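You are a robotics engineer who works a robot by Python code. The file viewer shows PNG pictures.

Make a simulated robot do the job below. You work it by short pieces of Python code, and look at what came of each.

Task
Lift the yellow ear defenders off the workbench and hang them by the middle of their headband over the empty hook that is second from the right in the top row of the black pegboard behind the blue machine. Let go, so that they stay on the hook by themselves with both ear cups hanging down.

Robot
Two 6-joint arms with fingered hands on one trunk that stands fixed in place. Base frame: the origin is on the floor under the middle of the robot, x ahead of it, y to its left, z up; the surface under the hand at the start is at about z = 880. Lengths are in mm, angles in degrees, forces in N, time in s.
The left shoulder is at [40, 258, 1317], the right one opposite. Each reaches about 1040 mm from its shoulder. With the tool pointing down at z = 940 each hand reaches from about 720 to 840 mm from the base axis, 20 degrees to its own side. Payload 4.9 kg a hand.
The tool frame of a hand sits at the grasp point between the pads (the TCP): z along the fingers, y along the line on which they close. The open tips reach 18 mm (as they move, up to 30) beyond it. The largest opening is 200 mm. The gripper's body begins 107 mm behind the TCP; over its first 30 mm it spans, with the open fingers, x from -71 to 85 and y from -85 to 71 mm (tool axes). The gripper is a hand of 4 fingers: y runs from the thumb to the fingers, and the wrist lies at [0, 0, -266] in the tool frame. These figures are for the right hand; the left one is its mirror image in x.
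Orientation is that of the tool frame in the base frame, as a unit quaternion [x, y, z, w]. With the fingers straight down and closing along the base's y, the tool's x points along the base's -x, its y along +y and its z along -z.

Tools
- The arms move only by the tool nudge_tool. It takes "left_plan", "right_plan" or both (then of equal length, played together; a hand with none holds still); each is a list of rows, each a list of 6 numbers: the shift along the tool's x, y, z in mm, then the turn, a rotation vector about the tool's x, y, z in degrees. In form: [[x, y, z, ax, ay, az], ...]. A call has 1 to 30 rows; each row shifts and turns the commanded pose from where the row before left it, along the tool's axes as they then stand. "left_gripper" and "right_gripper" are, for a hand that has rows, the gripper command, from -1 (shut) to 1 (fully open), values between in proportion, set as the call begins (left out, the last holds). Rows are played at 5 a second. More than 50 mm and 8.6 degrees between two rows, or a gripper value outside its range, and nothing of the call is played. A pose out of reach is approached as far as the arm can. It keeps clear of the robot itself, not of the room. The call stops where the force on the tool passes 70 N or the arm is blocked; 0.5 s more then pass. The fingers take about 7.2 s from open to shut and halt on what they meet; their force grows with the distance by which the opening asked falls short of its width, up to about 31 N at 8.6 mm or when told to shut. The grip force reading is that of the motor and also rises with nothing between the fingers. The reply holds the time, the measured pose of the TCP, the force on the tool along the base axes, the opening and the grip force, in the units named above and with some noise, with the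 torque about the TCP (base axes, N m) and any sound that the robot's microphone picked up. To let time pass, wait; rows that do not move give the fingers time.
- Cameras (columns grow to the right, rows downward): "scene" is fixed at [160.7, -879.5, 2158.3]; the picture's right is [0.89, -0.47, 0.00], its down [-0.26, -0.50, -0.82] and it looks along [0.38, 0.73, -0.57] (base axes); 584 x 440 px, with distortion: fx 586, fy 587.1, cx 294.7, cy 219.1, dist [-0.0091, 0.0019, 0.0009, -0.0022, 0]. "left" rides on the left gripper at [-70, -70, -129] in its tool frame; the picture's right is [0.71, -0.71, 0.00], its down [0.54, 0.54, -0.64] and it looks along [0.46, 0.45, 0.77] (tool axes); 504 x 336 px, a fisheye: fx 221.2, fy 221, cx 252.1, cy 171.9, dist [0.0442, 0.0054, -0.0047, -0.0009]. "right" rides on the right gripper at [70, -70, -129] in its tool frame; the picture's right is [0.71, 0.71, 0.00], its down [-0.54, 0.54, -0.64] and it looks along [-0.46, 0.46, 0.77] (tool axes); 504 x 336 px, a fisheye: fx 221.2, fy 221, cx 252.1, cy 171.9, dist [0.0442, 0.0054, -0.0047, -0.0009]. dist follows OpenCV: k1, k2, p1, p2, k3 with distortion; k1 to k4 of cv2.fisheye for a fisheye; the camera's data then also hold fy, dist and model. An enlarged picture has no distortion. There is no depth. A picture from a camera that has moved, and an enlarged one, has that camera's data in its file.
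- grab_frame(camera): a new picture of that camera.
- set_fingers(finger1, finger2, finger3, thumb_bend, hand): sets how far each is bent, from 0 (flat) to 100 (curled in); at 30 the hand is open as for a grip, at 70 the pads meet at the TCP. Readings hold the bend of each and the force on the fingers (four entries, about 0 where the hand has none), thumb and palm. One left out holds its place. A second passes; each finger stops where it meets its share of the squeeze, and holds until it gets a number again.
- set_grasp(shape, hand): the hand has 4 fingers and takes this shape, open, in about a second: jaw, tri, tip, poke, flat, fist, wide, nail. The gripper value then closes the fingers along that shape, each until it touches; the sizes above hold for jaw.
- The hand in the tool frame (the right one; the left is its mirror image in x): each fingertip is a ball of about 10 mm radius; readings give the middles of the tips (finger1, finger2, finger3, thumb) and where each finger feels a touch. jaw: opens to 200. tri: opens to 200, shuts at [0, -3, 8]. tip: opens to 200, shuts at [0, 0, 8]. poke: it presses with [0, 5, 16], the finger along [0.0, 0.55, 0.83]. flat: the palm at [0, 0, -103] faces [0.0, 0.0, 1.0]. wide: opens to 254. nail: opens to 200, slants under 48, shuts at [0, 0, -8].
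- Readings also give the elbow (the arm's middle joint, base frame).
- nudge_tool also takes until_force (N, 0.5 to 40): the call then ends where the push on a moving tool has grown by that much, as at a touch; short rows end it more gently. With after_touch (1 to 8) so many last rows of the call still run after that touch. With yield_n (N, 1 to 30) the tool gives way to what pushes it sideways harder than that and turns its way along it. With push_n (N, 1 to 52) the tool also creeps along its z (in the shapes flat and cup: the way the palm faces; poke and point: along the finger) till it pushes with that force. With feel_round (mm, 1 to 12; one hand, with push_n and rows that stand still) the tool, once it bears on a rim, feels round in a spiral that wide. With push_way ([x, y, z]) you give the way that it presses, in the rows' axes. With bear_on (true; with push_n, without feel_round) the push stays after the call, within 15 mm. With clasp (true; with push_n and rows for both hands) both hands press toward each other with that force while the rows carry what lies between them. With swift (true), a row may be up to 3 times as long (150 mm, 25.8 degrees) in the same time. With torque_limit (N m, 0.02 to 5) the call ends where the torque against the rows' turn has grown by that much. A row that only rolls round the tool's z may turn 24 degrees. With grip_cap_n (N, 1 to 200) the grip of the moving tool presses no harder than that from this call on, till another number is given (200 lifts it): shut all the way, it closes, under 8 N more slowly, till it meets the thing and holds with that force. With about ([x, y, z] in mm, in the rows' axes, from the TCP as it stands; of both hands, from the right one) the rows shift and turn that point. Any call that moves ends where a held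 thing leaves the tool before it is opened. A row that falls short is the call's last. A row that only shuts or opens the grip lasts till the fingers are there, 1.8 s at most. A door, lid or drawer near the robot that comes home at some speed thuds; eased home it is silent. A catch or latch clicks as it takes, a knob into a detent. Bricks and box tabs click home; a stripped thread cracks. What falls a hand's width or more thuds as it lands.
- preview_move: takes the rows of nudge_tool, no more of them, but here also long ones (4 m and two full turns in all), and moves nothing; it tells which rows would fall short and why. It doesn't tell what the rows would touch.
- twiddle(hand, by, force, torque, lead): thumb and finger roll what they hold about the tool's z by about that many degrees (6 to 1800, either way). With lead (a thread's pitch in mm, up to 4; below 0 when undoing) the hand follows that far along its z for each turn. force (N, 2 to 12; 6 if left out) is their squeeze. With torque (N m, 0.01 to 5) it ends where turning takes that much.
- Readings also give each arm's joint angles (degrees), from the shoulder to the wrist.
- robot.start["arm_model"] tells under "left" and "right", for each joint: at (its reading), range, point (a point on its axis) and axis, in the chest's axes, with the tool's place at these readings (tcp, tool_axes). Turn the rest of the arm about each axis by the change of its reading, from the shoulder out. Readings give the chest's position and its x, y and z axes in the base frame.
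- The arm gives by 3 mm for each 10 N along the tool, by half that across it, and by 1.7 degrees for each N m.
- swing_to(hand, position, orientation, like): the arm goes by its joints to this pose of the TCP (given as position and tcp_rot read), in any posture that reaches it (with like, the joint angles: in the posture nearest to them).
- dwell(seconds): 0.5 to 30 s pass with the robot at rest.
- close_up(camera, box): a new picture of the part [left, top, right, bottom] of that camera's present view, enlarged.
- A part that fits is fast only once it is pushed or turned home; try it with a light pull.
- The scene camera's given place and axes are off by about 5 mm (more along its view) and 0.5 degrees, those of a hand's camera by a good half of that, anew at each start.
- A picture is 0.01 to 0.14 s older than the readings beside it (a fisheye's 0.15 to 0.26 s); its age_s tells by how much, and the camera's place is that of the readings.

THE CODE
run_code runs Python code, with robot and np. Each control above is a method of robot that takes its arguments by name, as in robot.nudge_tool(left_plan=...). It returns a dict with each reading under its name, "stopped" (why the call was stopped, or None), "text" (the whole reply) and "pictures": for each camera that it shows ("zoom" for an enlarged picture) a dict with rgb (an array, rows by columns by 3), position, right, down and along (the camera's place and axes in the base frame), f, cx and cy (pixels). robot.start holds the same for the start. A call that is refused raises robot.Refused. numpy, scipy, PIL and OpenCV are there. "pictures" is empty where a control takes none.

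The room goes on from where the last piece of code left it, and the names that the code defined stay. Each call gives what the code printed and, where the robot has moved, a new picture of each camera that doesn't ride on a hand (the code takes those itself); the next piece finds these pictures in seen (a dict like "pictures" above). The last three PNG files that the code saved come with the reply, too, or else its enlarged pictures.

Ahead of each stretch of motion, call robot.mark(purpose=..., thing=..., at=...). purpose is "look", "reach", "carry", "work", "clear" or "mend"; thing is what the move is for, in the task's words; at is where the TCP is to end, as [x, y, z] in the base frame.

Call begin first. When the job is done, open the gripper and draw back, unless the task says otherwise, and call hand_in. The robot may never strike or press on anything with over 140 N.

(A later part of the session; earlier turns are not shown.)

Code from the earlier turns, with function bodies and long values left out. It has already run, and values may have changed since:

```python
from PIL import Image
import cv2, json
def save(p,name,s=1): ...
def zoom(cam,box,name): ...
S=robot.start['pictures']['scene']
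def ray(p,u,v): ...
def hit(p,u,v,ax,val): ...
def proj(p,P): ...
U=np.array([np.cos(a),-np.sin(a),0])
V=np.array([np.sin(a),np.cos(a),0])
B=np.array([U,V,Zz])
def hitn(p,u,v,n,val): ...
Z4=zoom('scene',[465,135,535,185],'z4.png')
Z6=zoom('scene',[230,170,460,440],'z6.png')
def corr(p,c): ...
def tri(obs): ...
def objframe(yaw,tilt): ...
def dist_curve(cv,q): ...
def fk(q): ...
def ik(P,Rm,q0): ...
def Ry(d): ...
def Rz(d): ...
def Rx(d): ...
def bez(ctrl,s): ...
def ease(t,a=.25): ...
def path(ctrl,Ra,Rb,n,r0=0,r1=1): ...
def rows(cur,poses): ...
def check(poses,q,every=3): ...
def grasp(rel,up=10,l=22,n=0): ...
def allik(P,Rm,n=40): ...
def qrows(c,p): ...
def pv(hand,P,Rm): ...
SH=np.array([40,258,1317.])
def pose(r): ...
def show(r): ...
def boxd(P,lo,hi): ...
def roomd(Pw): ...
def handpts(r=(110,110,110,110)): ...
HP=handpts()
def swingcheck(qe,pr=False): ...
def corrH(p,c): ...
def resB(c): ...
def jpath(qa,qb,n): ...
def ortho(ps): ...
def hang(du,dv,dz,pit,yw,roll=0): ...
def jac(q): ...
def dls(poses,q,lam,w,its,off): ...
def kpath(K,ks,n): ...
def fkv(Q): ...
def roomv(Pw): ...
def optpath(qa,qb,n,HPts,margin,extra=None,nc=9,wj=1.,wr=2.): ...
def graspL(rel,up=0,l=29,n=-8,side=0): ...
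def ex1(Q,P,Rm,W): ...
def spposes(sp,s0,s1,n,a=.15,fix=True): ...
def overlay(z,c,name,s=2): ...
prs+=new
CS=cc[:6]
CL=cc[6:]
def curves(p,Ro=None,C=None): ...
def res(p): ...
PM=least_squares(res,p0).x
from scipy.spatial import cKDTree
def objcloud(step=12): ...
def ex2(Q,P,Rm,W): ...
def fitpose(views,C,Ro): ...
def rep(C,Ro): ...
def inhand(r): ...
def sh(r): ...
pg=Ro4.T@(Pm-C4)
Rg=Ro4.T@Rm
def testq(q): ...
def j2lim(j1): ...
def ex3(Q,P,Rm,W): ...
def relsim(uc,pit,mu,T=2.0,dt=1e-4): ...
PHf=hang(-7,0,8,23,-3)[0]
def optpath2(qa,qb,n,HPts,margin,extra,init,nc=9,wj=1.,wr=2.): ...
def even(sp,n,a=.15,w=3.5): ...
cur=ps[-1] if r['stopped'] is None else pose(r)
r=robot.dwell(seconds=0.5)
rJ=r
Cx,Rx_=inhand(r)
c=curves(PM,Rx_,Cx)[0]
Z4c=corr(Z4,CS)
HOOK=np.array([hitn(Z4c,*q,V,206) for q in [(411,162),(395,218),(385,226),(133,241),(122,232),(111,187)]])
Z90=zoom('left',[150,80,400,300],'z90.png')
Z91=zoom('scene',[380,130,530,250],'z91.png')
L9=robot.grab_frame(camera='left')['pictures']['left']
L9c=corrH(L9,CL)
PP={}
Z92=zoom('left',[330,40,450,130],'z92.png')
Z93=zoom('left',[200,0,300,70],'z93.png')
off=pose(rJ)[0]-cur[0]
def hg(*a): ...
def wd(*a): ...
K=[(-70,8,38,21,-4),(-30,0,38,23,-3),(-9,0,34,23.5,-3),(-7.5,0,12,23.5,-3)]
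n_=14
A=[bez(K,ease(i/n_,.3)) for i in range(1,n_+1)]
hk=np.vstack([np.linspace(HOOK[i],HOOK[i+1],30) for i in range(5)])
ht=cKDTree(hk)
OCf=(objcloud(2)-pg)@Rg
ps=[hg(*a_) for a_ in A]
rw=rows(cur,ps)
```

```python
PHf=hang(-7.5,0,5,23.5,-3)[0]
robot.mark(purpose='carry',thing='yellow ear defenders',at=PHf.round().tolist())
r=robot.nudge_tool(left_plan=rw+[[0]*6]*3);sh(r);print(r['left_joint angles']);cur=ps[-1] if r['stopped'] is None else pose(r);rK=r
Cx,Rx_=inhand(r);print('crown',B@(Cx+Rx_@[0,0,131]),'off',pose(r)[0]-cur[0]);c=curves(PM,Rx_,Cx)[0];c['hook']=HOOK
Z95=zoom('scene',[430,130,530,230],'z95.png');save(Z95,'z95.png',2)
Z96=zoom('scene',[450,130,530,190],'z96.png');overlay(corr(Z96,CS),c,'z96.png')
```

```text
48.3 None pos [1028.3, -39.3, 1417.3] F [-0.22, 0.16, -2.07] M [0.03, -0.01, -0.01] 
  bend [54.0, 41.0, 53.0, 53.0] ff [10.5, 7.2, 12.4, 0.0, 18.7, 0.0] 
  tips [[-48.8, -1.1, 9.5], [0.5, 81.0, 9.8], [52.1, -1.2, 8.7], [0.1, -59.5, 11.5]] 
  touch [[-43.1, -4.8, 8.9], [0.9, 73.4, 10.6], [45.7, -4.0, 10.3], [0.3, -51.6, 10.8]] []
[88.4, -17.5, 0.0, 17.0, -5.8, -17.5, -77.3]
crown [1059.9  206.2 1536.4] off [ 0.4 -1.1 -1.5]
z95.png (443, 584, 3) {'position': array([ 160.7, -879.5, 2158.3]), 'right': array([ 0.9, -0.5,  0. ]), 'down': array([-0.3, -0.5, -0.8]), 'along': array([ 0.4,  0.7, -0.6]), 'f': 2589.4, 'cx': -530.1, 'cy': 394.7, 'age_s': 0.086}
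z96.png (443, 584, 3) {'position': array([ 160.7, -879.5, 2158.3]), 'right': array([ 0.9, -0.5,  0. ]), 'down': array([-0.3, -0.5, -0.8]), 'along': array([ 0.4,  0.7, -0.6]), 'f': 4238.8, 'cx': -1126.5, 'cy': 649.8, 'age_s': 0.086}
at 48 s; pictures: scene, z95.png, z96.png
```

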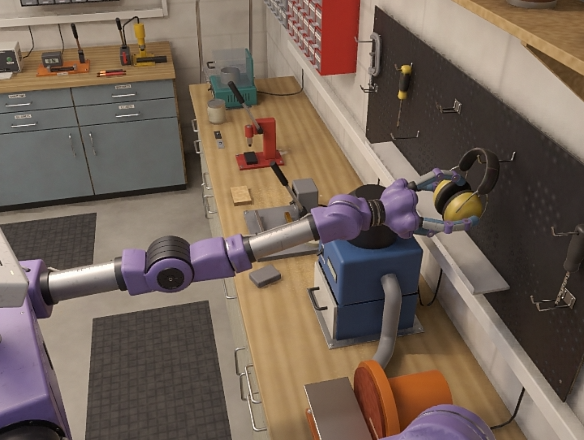

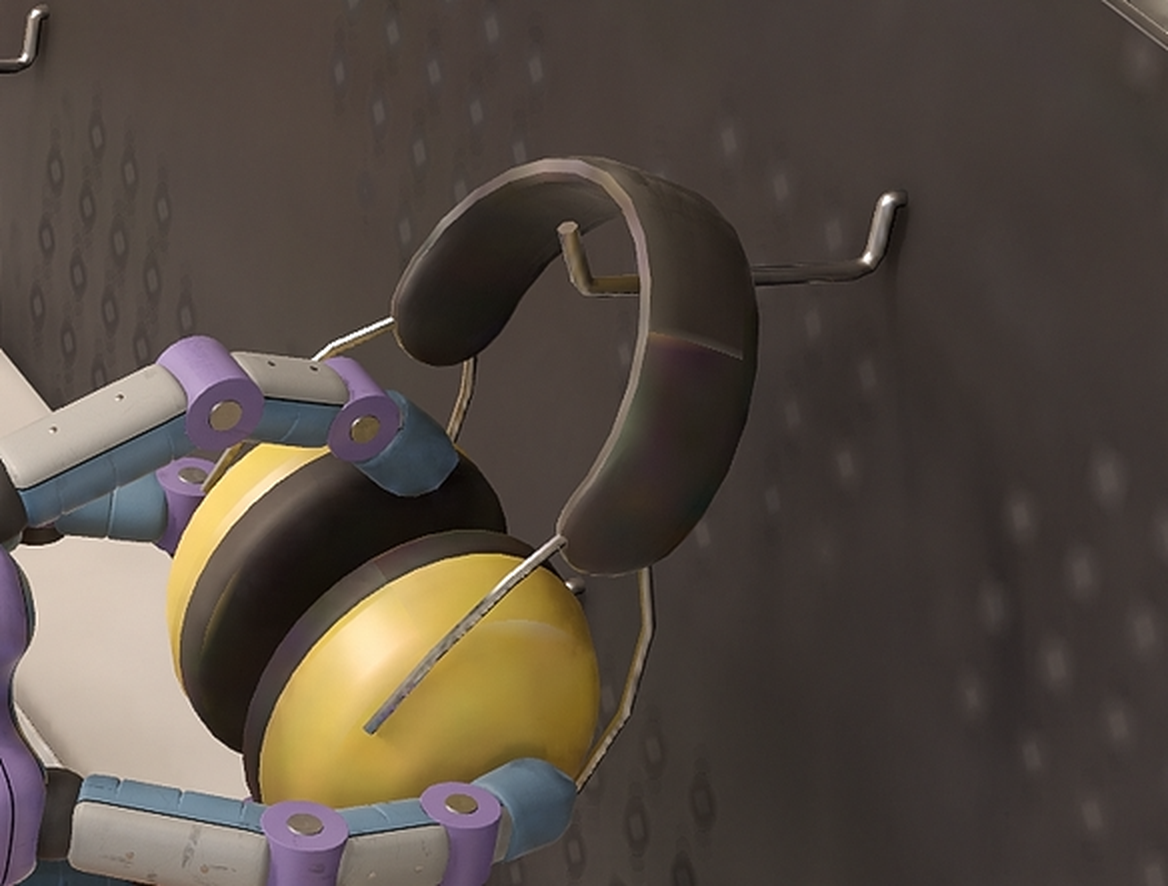

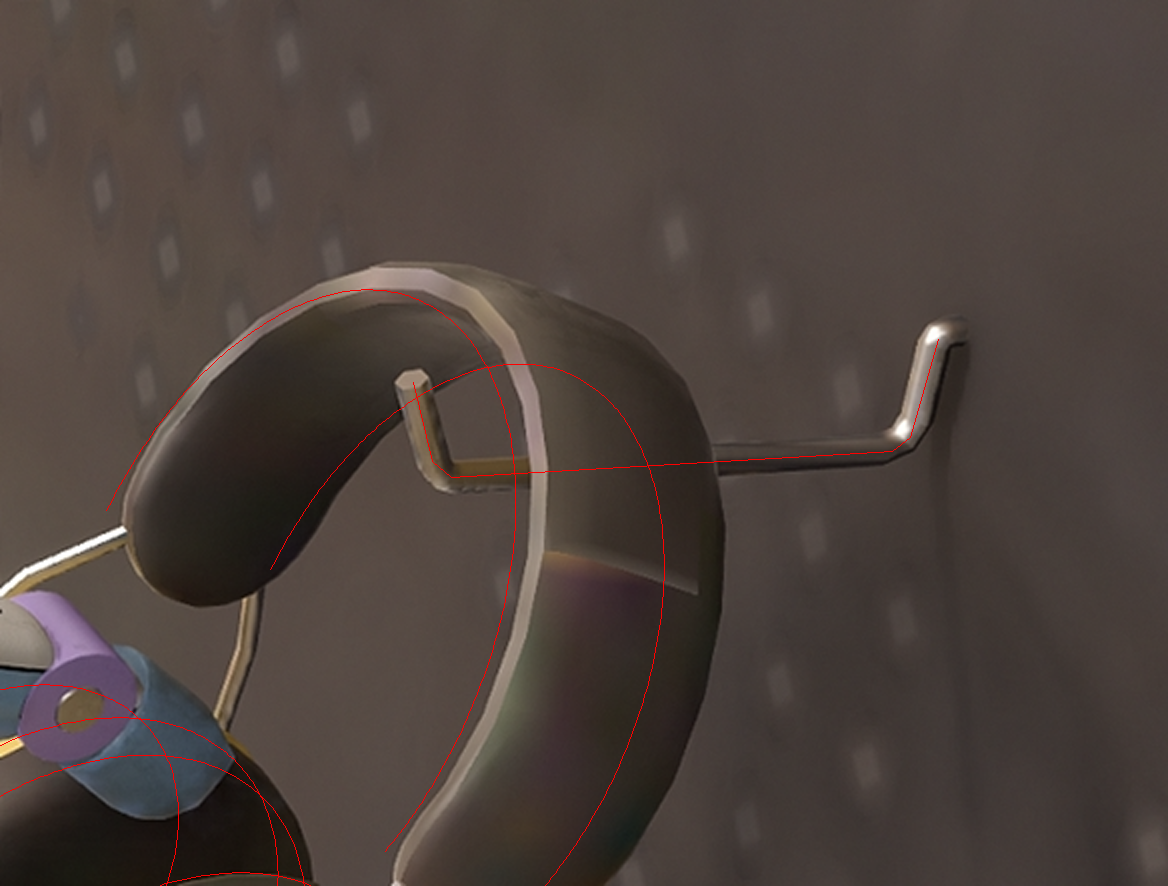

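```python
dn=cur[1].T@np.array([0,0,-1.5]);rw=[[*dn,0,0,0]]*10
robot.mark(purpose='carry',thing='yellow ear defenders',at=PHf.round().tolist())
r=robot.nudge_tool(left_plan=rw,until_force=1.8);sh(r)
r=robot.dwell(seconds=0.5);sh(r);rL=r;print(r['left_joint angles'])
Cx,Rx_=inhand(r);print('crown',B@(Cx+Rx_@[0,0,131]));c=curves(PM,Rx_,Cx)[0];c['hook']=HOOK
Z97=zoom('scene',[450,130,530,190],'z97.png');overlay(corr(Z97,CS),c,'z97.png')
```

```text
50.6 stopped in row 9 (left hand): the force on the tool changed by as much as was asked; the commanded pose now lies on the row's line, as far along as the tool got pos [1028.6, -38.8, 1408.1] F [-0.3, 0.5, -1.0] M [-0.04, -0.07, 0.01] 
  bend [54.0, 41.0, 53.0, 53.0] ff [10.5, 7.3, 13.0, 0.0, 18.9, 0.0] 
  tips [[-48.8, -1.1, 9.5], [0.5, 81.0, 9.8], [52.1, -1.2, 8.7], [0.1, -59.5, 11.5]] 
  touch [[-43.0, -5.6, 9.1], [1.3, 73.7, 10.8], [46.2, -3.8, 10.5], [0.1, -52.3, 11.3]] ["stopped in row 9 (left hand): the force on the tool changed by as much as was asked; the commanded pose now lies on the row's line, as far along as the tool got"]
51.1 None pos [1028.6, -38.8, 1408.1] F [-0.14, 0.32, -0.27] M [-0.03, -0.07, 0.01] 
  bend [54.0, 41.0, 53.0, 53.0] ff [10.4, 7.2, 13.0, 0.0, 18.9, 0.0] 
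  tips [[-48.8, -1.1, 9.5], [0.5, 81.0, 9.8], [52.1, -1.2, 8.7], [0.1, -59.5, 11.5]] 
  touch [[-43.2, -5.1, 9.0], [1.2, 74.2, 10.9], [45.9, -4.7, 9.6], [0.4, -52.1, 10.6]] []
[86.0, -17.6, 0.0, 20.1, -5.7, -18.0, -77.8]
crown [1060.1  207.5 1527.3]
z97.png (443, 584, 3) {'position': array([ 160.7, -879.5, 2158.3]), 'right': array([ 0.9, -0.5,  0. ]), 'down': array([-0.3, -0.5, -0.8]), 'along': array([ 0.4,  0.7, -0.6]), 'f': 4238.8, 'cx': -1126.5, 'cy': 649.8, 'age_s': 0.073}
at 51 s; pictures: scene, z97.png
```

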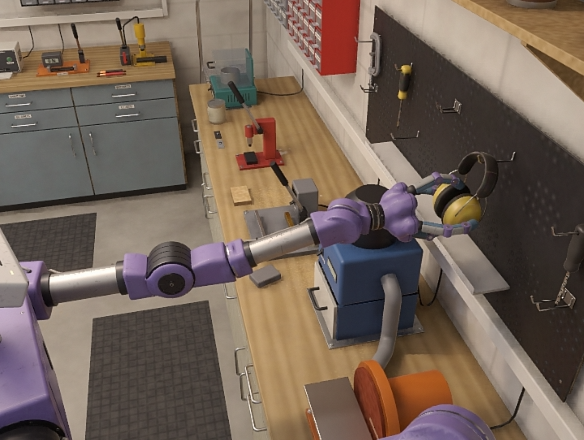

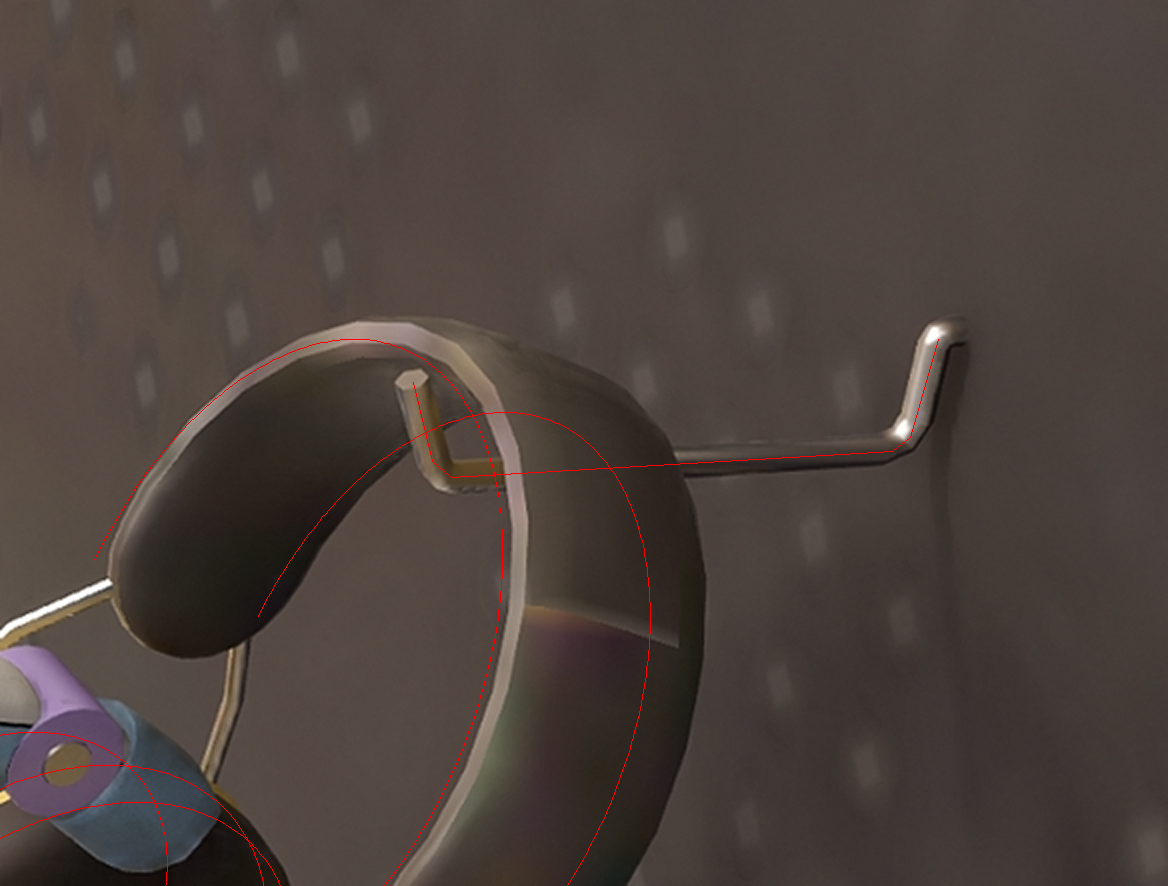

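```python
robot.mark(purpose='clear',thing='yellow ear defenders',at=pose(rL)[0].round().tolist())
r=robot.set_fingers(finger1=41,finger2=31,finger3=42,thumb_bend=41,hand='left');sh(r);rM=r
Z98=zoom('scene',[430,130,540,240],'z98.png');save(Z98,'z98.png',2)
L10=robot.grab_frame(camera='left')['pictures']['left'];save(L10,'l10.png',2)
```

```text
52.4 None pos [1026.9, -39.7, 1408.6] F [-0.18, -0.12, -0.07] M [-0.01, -0.01, 0.02] 
  bend [41.0, 31.0, 42.0, 40.0] ff [0.1, 0.1, 0.0, 0.1, 0.0, 0.0] 
  tips [[-82.3, -0.8, 8.0], [0.1, 107.6, 7.4], [80.6, 0.3, 8.8], [-0.5, -82.9, 7.8]] 
  touch None []
z98.png (443, 584, 3) {'position': array([ 160.7, -879.5, 2158.3]), 'right': array([ 0.9, -0.5,  0. ]), 'down': array([-0.3, -0.5, -0.8]), 'along': array([ 0.4,  0.7, -0.6]), 'f': 2353.2, 'cx': -475.3, 'cy': 359.0, 'age_s': 0.087}
at 53 s; pictures: scene, z98.png, l10.png
```

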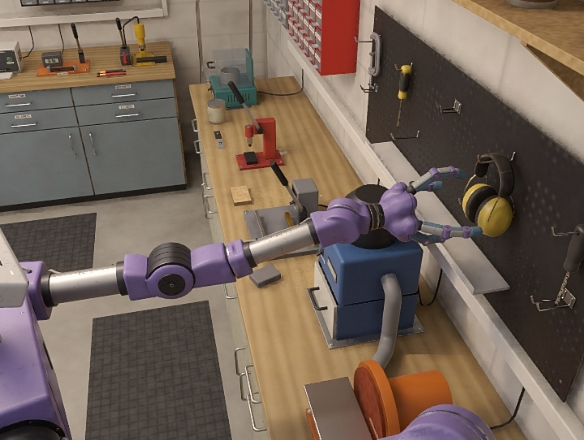

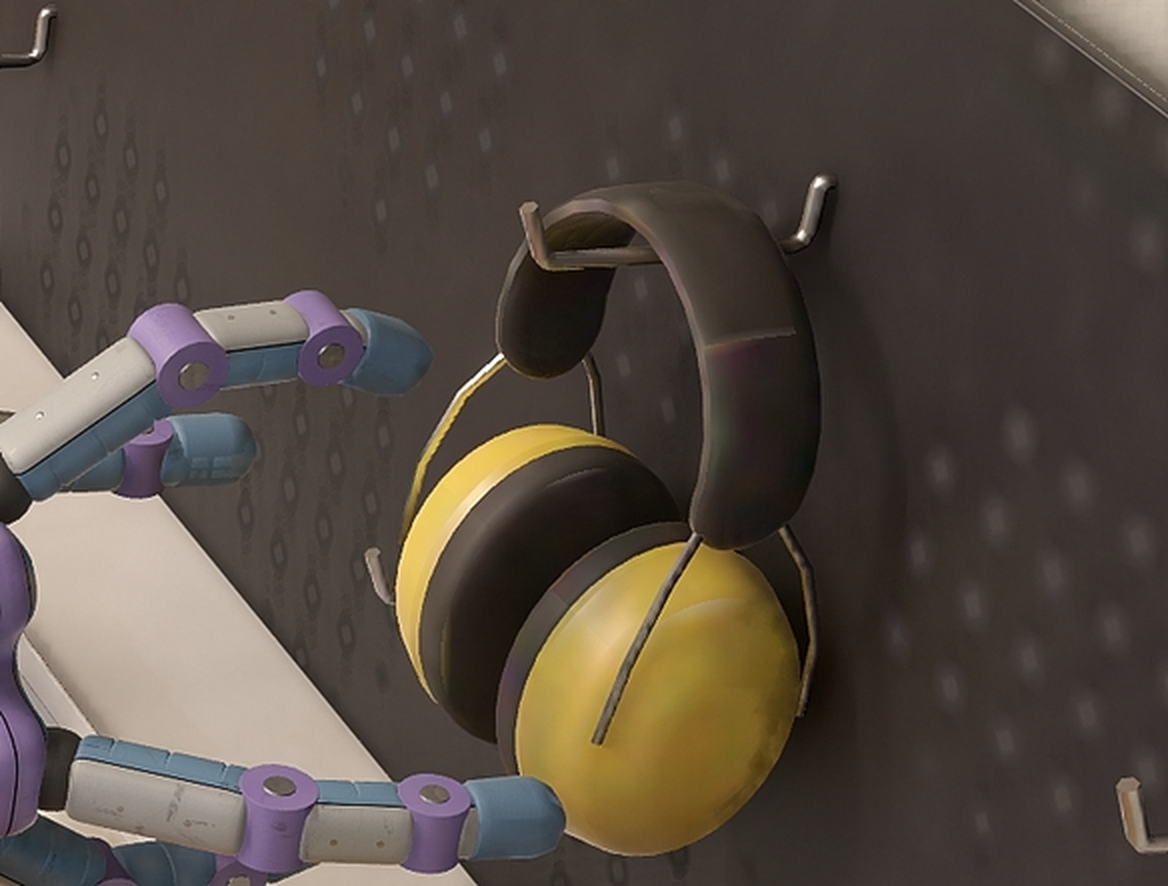

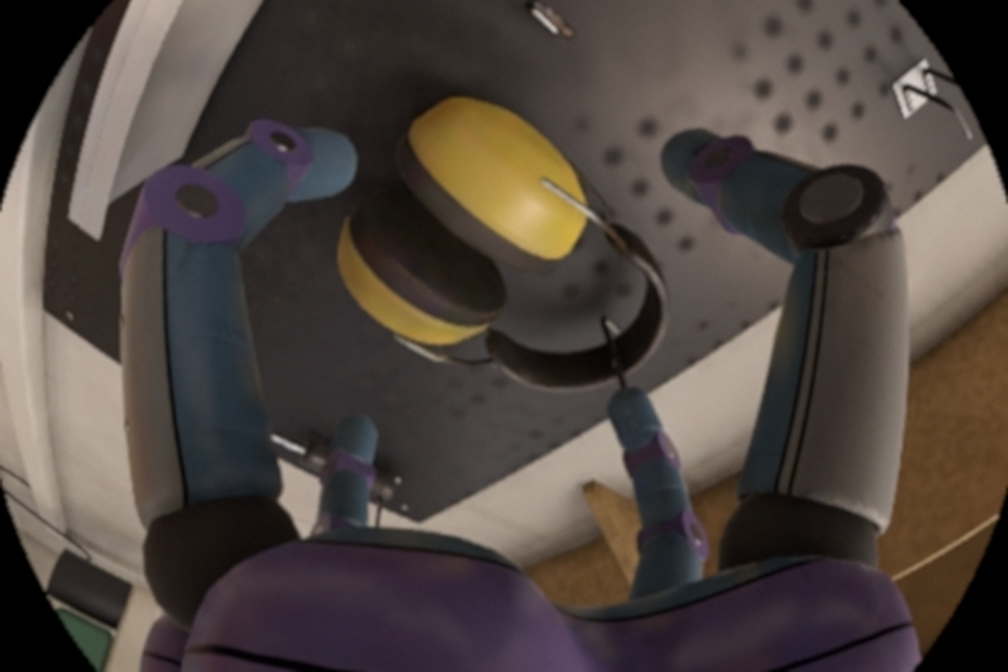

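```python
cur=pose(rM);PE=B.T@np.array([840,258,1425.]);RE=Rz(-9)@cur[1]
ps=path([cur[0],cur[0]-80*U+6*V,PE],cur[1],RE,12);q=np.array(rM['left_joint angles']);cl=[]
for p,r_ in ps:
    q,e=ik(p,r_,q);cl.append(roomv(p+HP@r_.T).min());print(B@p,q,round(e,1),j2lim(q[0]).round(1),cl[-1].round())
rw=rows(cur,ps);t=robot.preview_move(left_plan=rw)['text'];print(t)
if t.startswith('every') and min(cl)>30:
    robot.mark(purpose='clear',thing='yellow ear defenders',at=PE.round().tolist())
    r=robot.nudge_tool(left_plan=rw,left_gripper=1);sh(r)
    Za=zoom('scene',[440,130,550,240],'za.png')
    r=robot.dwell(seconds=2);sh(r)
    Zb=zoom('scene',[440,130,550,240],'zb.png');save(Zb,'zb.png',2)
    L11=robot.grab_frame(camera='left')['pictures']['left'];save(L11,'l11.png',2)
    w=proj(corrH(L11,CL),B.T@np.array([1085,206,1445.]))[0];Zc=zoom('left',[int(w[0]-90),int(max(0,w[1]-90)),int(w[0]+90),int(w[1]+90)],'zc.png');save(Zc,'zc.png',2)
```

```text
[1000.8  219.8 1408.6] [ 83.5 -17.7   0.   24.8  -2.3 -20.8 -80.6] 0.0 -21.3 44.0
[ 991.4  220.7 1408.7] [ 79.1 -17.8   0.   33.2   1.8 -25.5 -83.5] 0.0 -21.2 48.0
[ 975.8  222.5 1409.1] [ 74.2 -18.    0.   42.6   6.3 -31.1 -86.5] 0.0 -21.2 58.0
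[ 957.1  225.3 1410. ] [ 69.8 -18.    0.   51.2  10.6 -36.3 -88.8] 0.0 -21.1 71.0
[ 938.6  228.7 1411.3] [ 66.4 -17.9   0.   58.2  14.2 -40.9 -90.5] 0.0 -21.1 85.0
[ 920.2  232.8 1413. ] [ 63.5 -17.7   0.   64.3  17.6 -45.1 -91.6] 0.0 -21.0 91.0
[ 902.   237.5 1415.1] [ 61.1 -17.3   0.   69.6  20.8 -49.1 -92.3] 0.0 -20.8 95.0
[ 884.   242.7 1417.5] [ 59.1 -16.8   0.   74.4  23.9 -52.9 -92.6] 0.0 -20.4 101.0
[ 866.3  248.5 1420.3] [ 57.3 -16.    0.   78.8  27.1 -56.5 -92.5] 0.0 -20.0 108.0
[ 851.6  253.6 1422.8] [ 56.1 -15.2   0.   82.1  29.7 -59.4 -92.3] 0.0 -19.7 114.0
[ 842.9  256.9 1424.4] [ 55.4 -14.7   0.   84.   31.3 -61.2 -92. ] 0.0 -19.6 118.0
[ 840.  258. 1425.] [ 55.2 -14.5   0.   84.6  31.8 -61.7 -91.9] 0.0 -19.6 118.0
rows 12 max step 18.9 1.0
every row is in reach
left fingertips at the last pose, as now bent (base frame): [[887.0, 36.0, 1343.0], [843.0, -64.0, 1423.0], [885.0, 34.0, 1505.0], [919.0, 111.0, 1426.0]]
55.8 None pos [877.0, 36.3, 1424.5] F [0.1, -0.8, 0.2] M [-0.05, -0.01, 0.04] 
  bend [30.0, 30.0, 30.0, 29.0] ff [0.1, 0.0, 0.2, 0.1, 0.0, 0.1] 
  tips [[-109.4, -0.9, 8.6], [-0.6, 110.3, 8.6], [108.4, 0.3, 8.5], [0.1, -110.1, 7.6]] 
  touch None []
za.png (443, 584, 3) {'position': array([ 160.7, -879.5, 2158.3]), 'right': array([ 0.9, -0.5,  0. ]), 'down': array([-0.3, -0.5, -0.8]), 'along': array([ 0.4,  0.7, -0.6]), 'f': 2353.2, 'cx': -515.8, 'cy': 359.0, 'age_s': 0.11}
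57.8 None pos [878.2, 37.4, 1425.3] F [0.05, -0.04, 0.03] M [-0.01, 0.01, -0.02] 
  bend [30.0, 30.0, 30.0, 29.0] ff [0.0, 0.1, 0.0, 0.0, 0.1, 0.1] 
  tips [[-109.4, -0.9, 8.6], [-0.6, 110.3, 8.6], [108.4, 0.3, 8.5], [0.1, -110.1, 7.6]] 
  touch None []
zb.png (443, 584, 3) {'position': array([ 160.7, -879.5, 2158.3]), 'right': array([ 0.9, -0.5,  0. ]), 'down': array([-0.3, -0.5, -0.8]), 'along': array([ 0.4,  0.7, -0.6]), 'f': 2353.2, 'cx': -515.8, 'cy': 359.0, 'age_s': 0.107}
zc.png (504, 504, 3) {'position': array([ 789.9,  152.8, 1356.8]), 'right': array([0.3, 0.6, 0.7]), 'down': array([-0.8, -0.2,  0.5]), 'along': array([ 0.5, -0.7,  0.5]), 'f': 477.5, 'cx': 245.7, 'cy': 491.0, 'age_s': 0.239}
at 58 s; pictures: scene, zb.png, l11.png, zc.png
```

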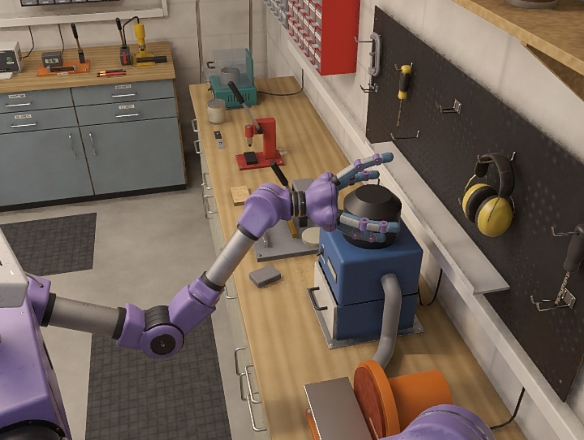

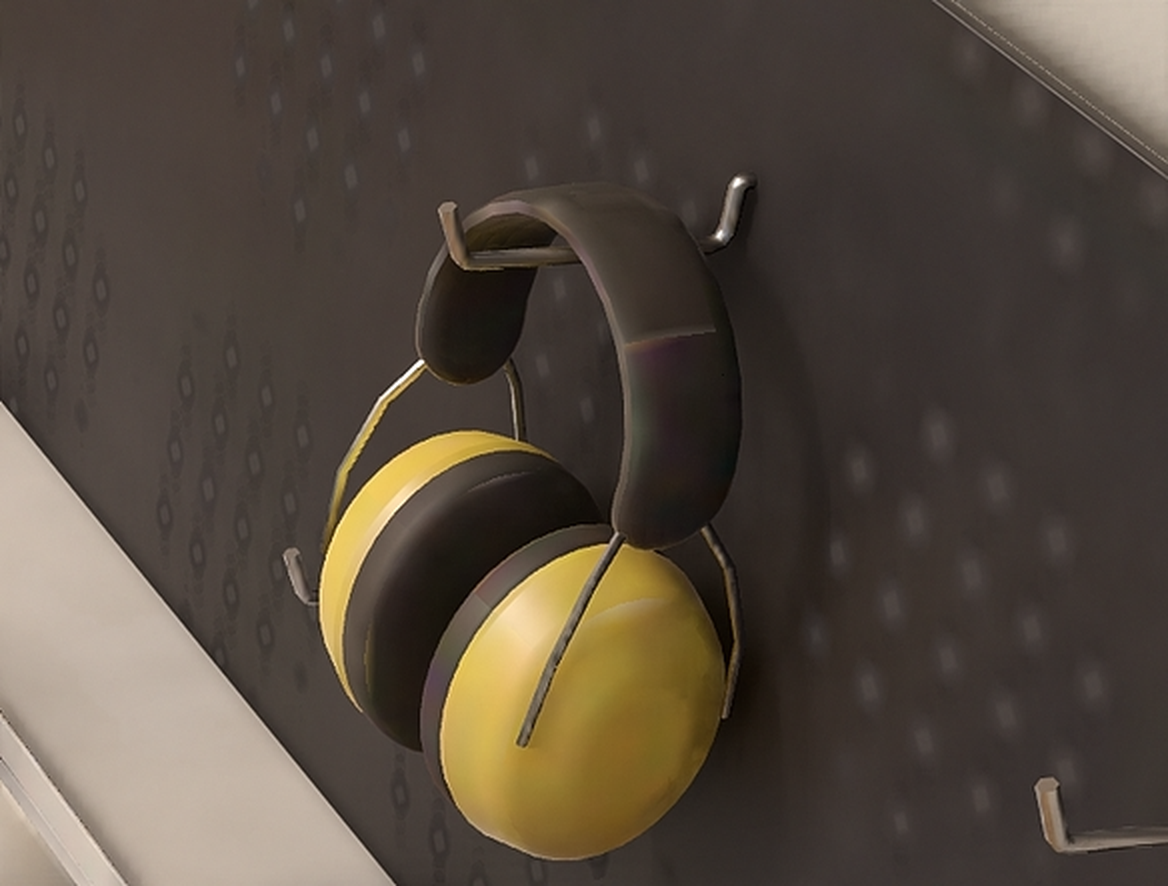

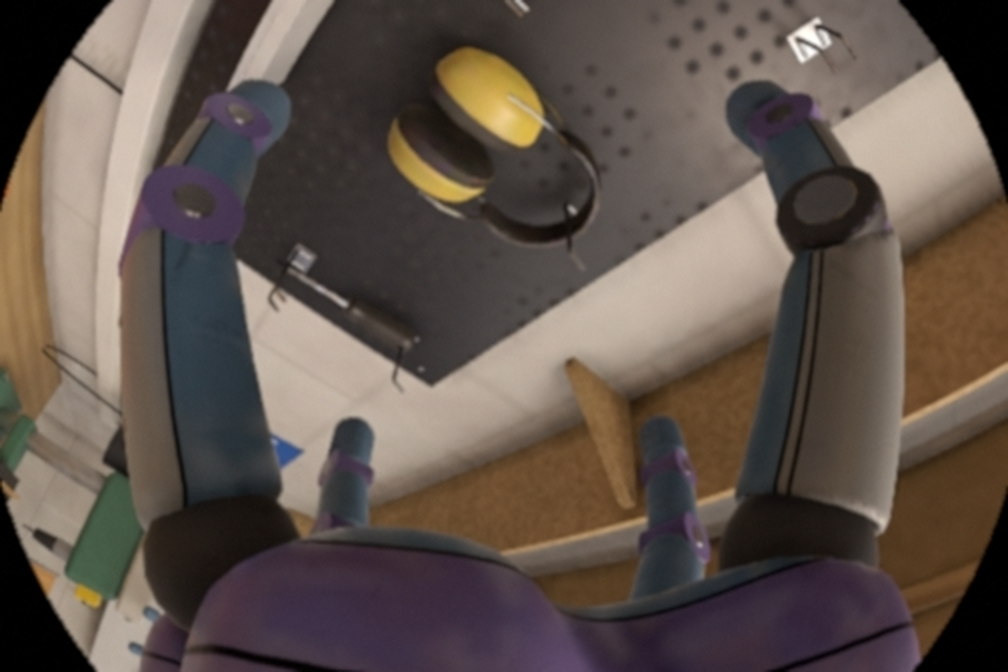

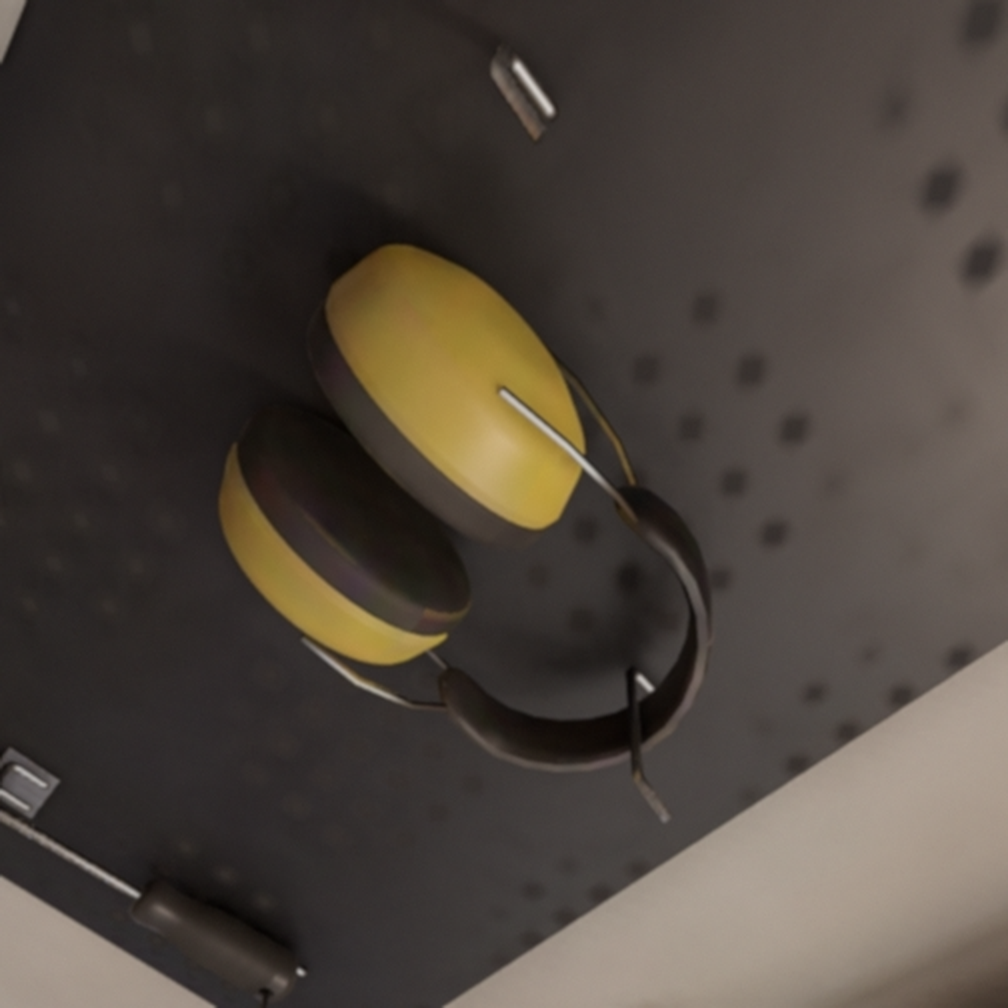

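```python
Zbc=corr(Zb,CS);Zcc=corrH(Zc,CL);M={}
for nm,s,l in [('wsL',(424,362),(636,522)),('wsR',(620,537),(444,705)),('pivR',(523,744),(304,640)),('tip',(448,207),(664,818))]:
    P,e=tri([(Zbc,s[0]/2,s[1]/2),(Zcc,l[0]/2,l[1]/2)]);M[nm]=B@P;print(nm,B@P,e)
print('band middle beside hook',(M['wsL'][1]+M['wsR'][1])/2-M['tip'][1],'roll',np.degrees(np.arctan2(M['wsL'][2]-M['wsR'][2],M['wsL'][1]-M['wsR'][1])))
def yc(z):
    h=cv2.cvtColor(np.array(z['rgb']).astype(np.uint8),cv2.COLOR_RGB2HSV);m=(h[...,0]>15)&(h[...,0]<35)&(h[...,1]>110)&(h[...,2]>100);return np.argwhere(m).mean(0)
print(yc(Za),yc(Zb))
Snow=robot.grab_frame(camera='scene')['pictures']['scene']
Image.fromarray(np.hstack([np.array(S['rgb']),np.array(Snow['rgb'])]).astype(np.uint8)).save('cmp.png')
Zd=zoom('scene',[230,170,460,440],'zd.png');Image.fromarray(np.hstack([np.array(Z6['rgb']),np.array(Zd['rgb'])]).astype(np.uint8)).save('zd.png')
```

```text
wsL [1074.4  258.8 1457.6] [1.1 1.1]
wsR [1078.   154.2 1460.8] [1.1 1.1]
pivR [1057.   146.5 1400.4] [1.4 1.4]
tip [1037.4  204.6 1541.4] [0.3 0.3]
band middle beside hook 1.9264904458381125 roll -1.752823336696204
[338.7 273.2] [338.7 273.2]
zd.png (443, 584, 3) {'position': array([ 160.7, -879.5, 2158.3]), 'right': array([ 0.9, -0.5,  0. ]), 'down': array([-0.3, -0.5, -0.8]), 'along': array([ 0.4,  0.7, -0.6]), 'f': 960.6, 'cx': 208.8, 'cy': 80.5, 'age_s': 0.107}
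at 58 s; pictures: cmp.png, zd.png
```

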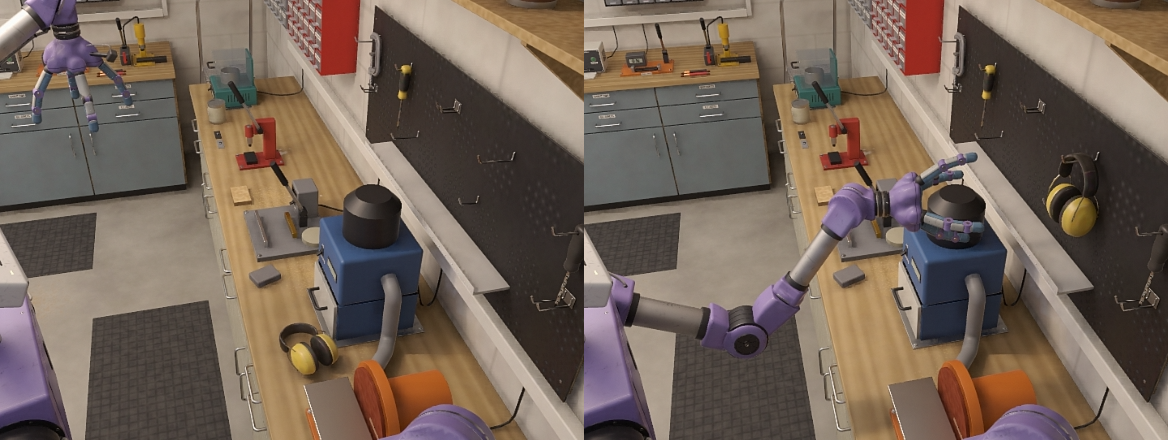

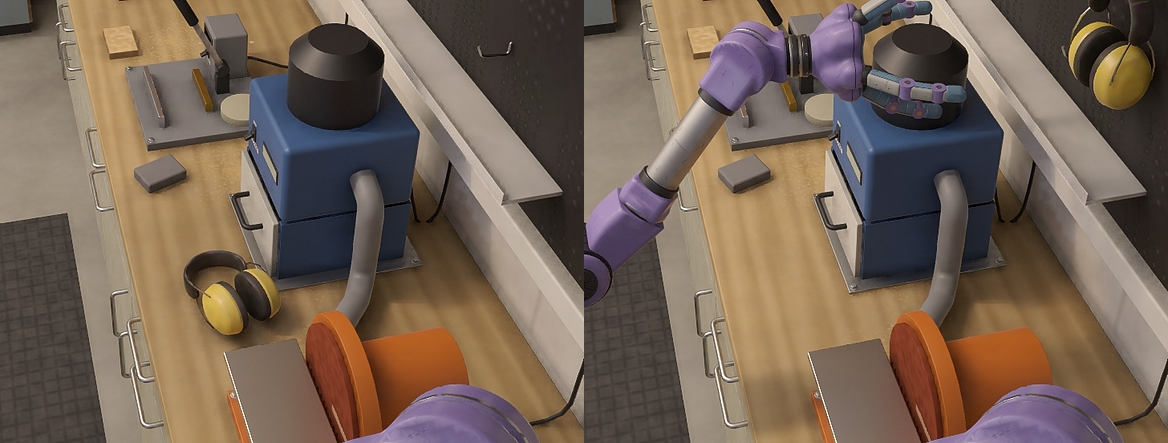

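Request:
hand_in()

```text
Handed in.
```

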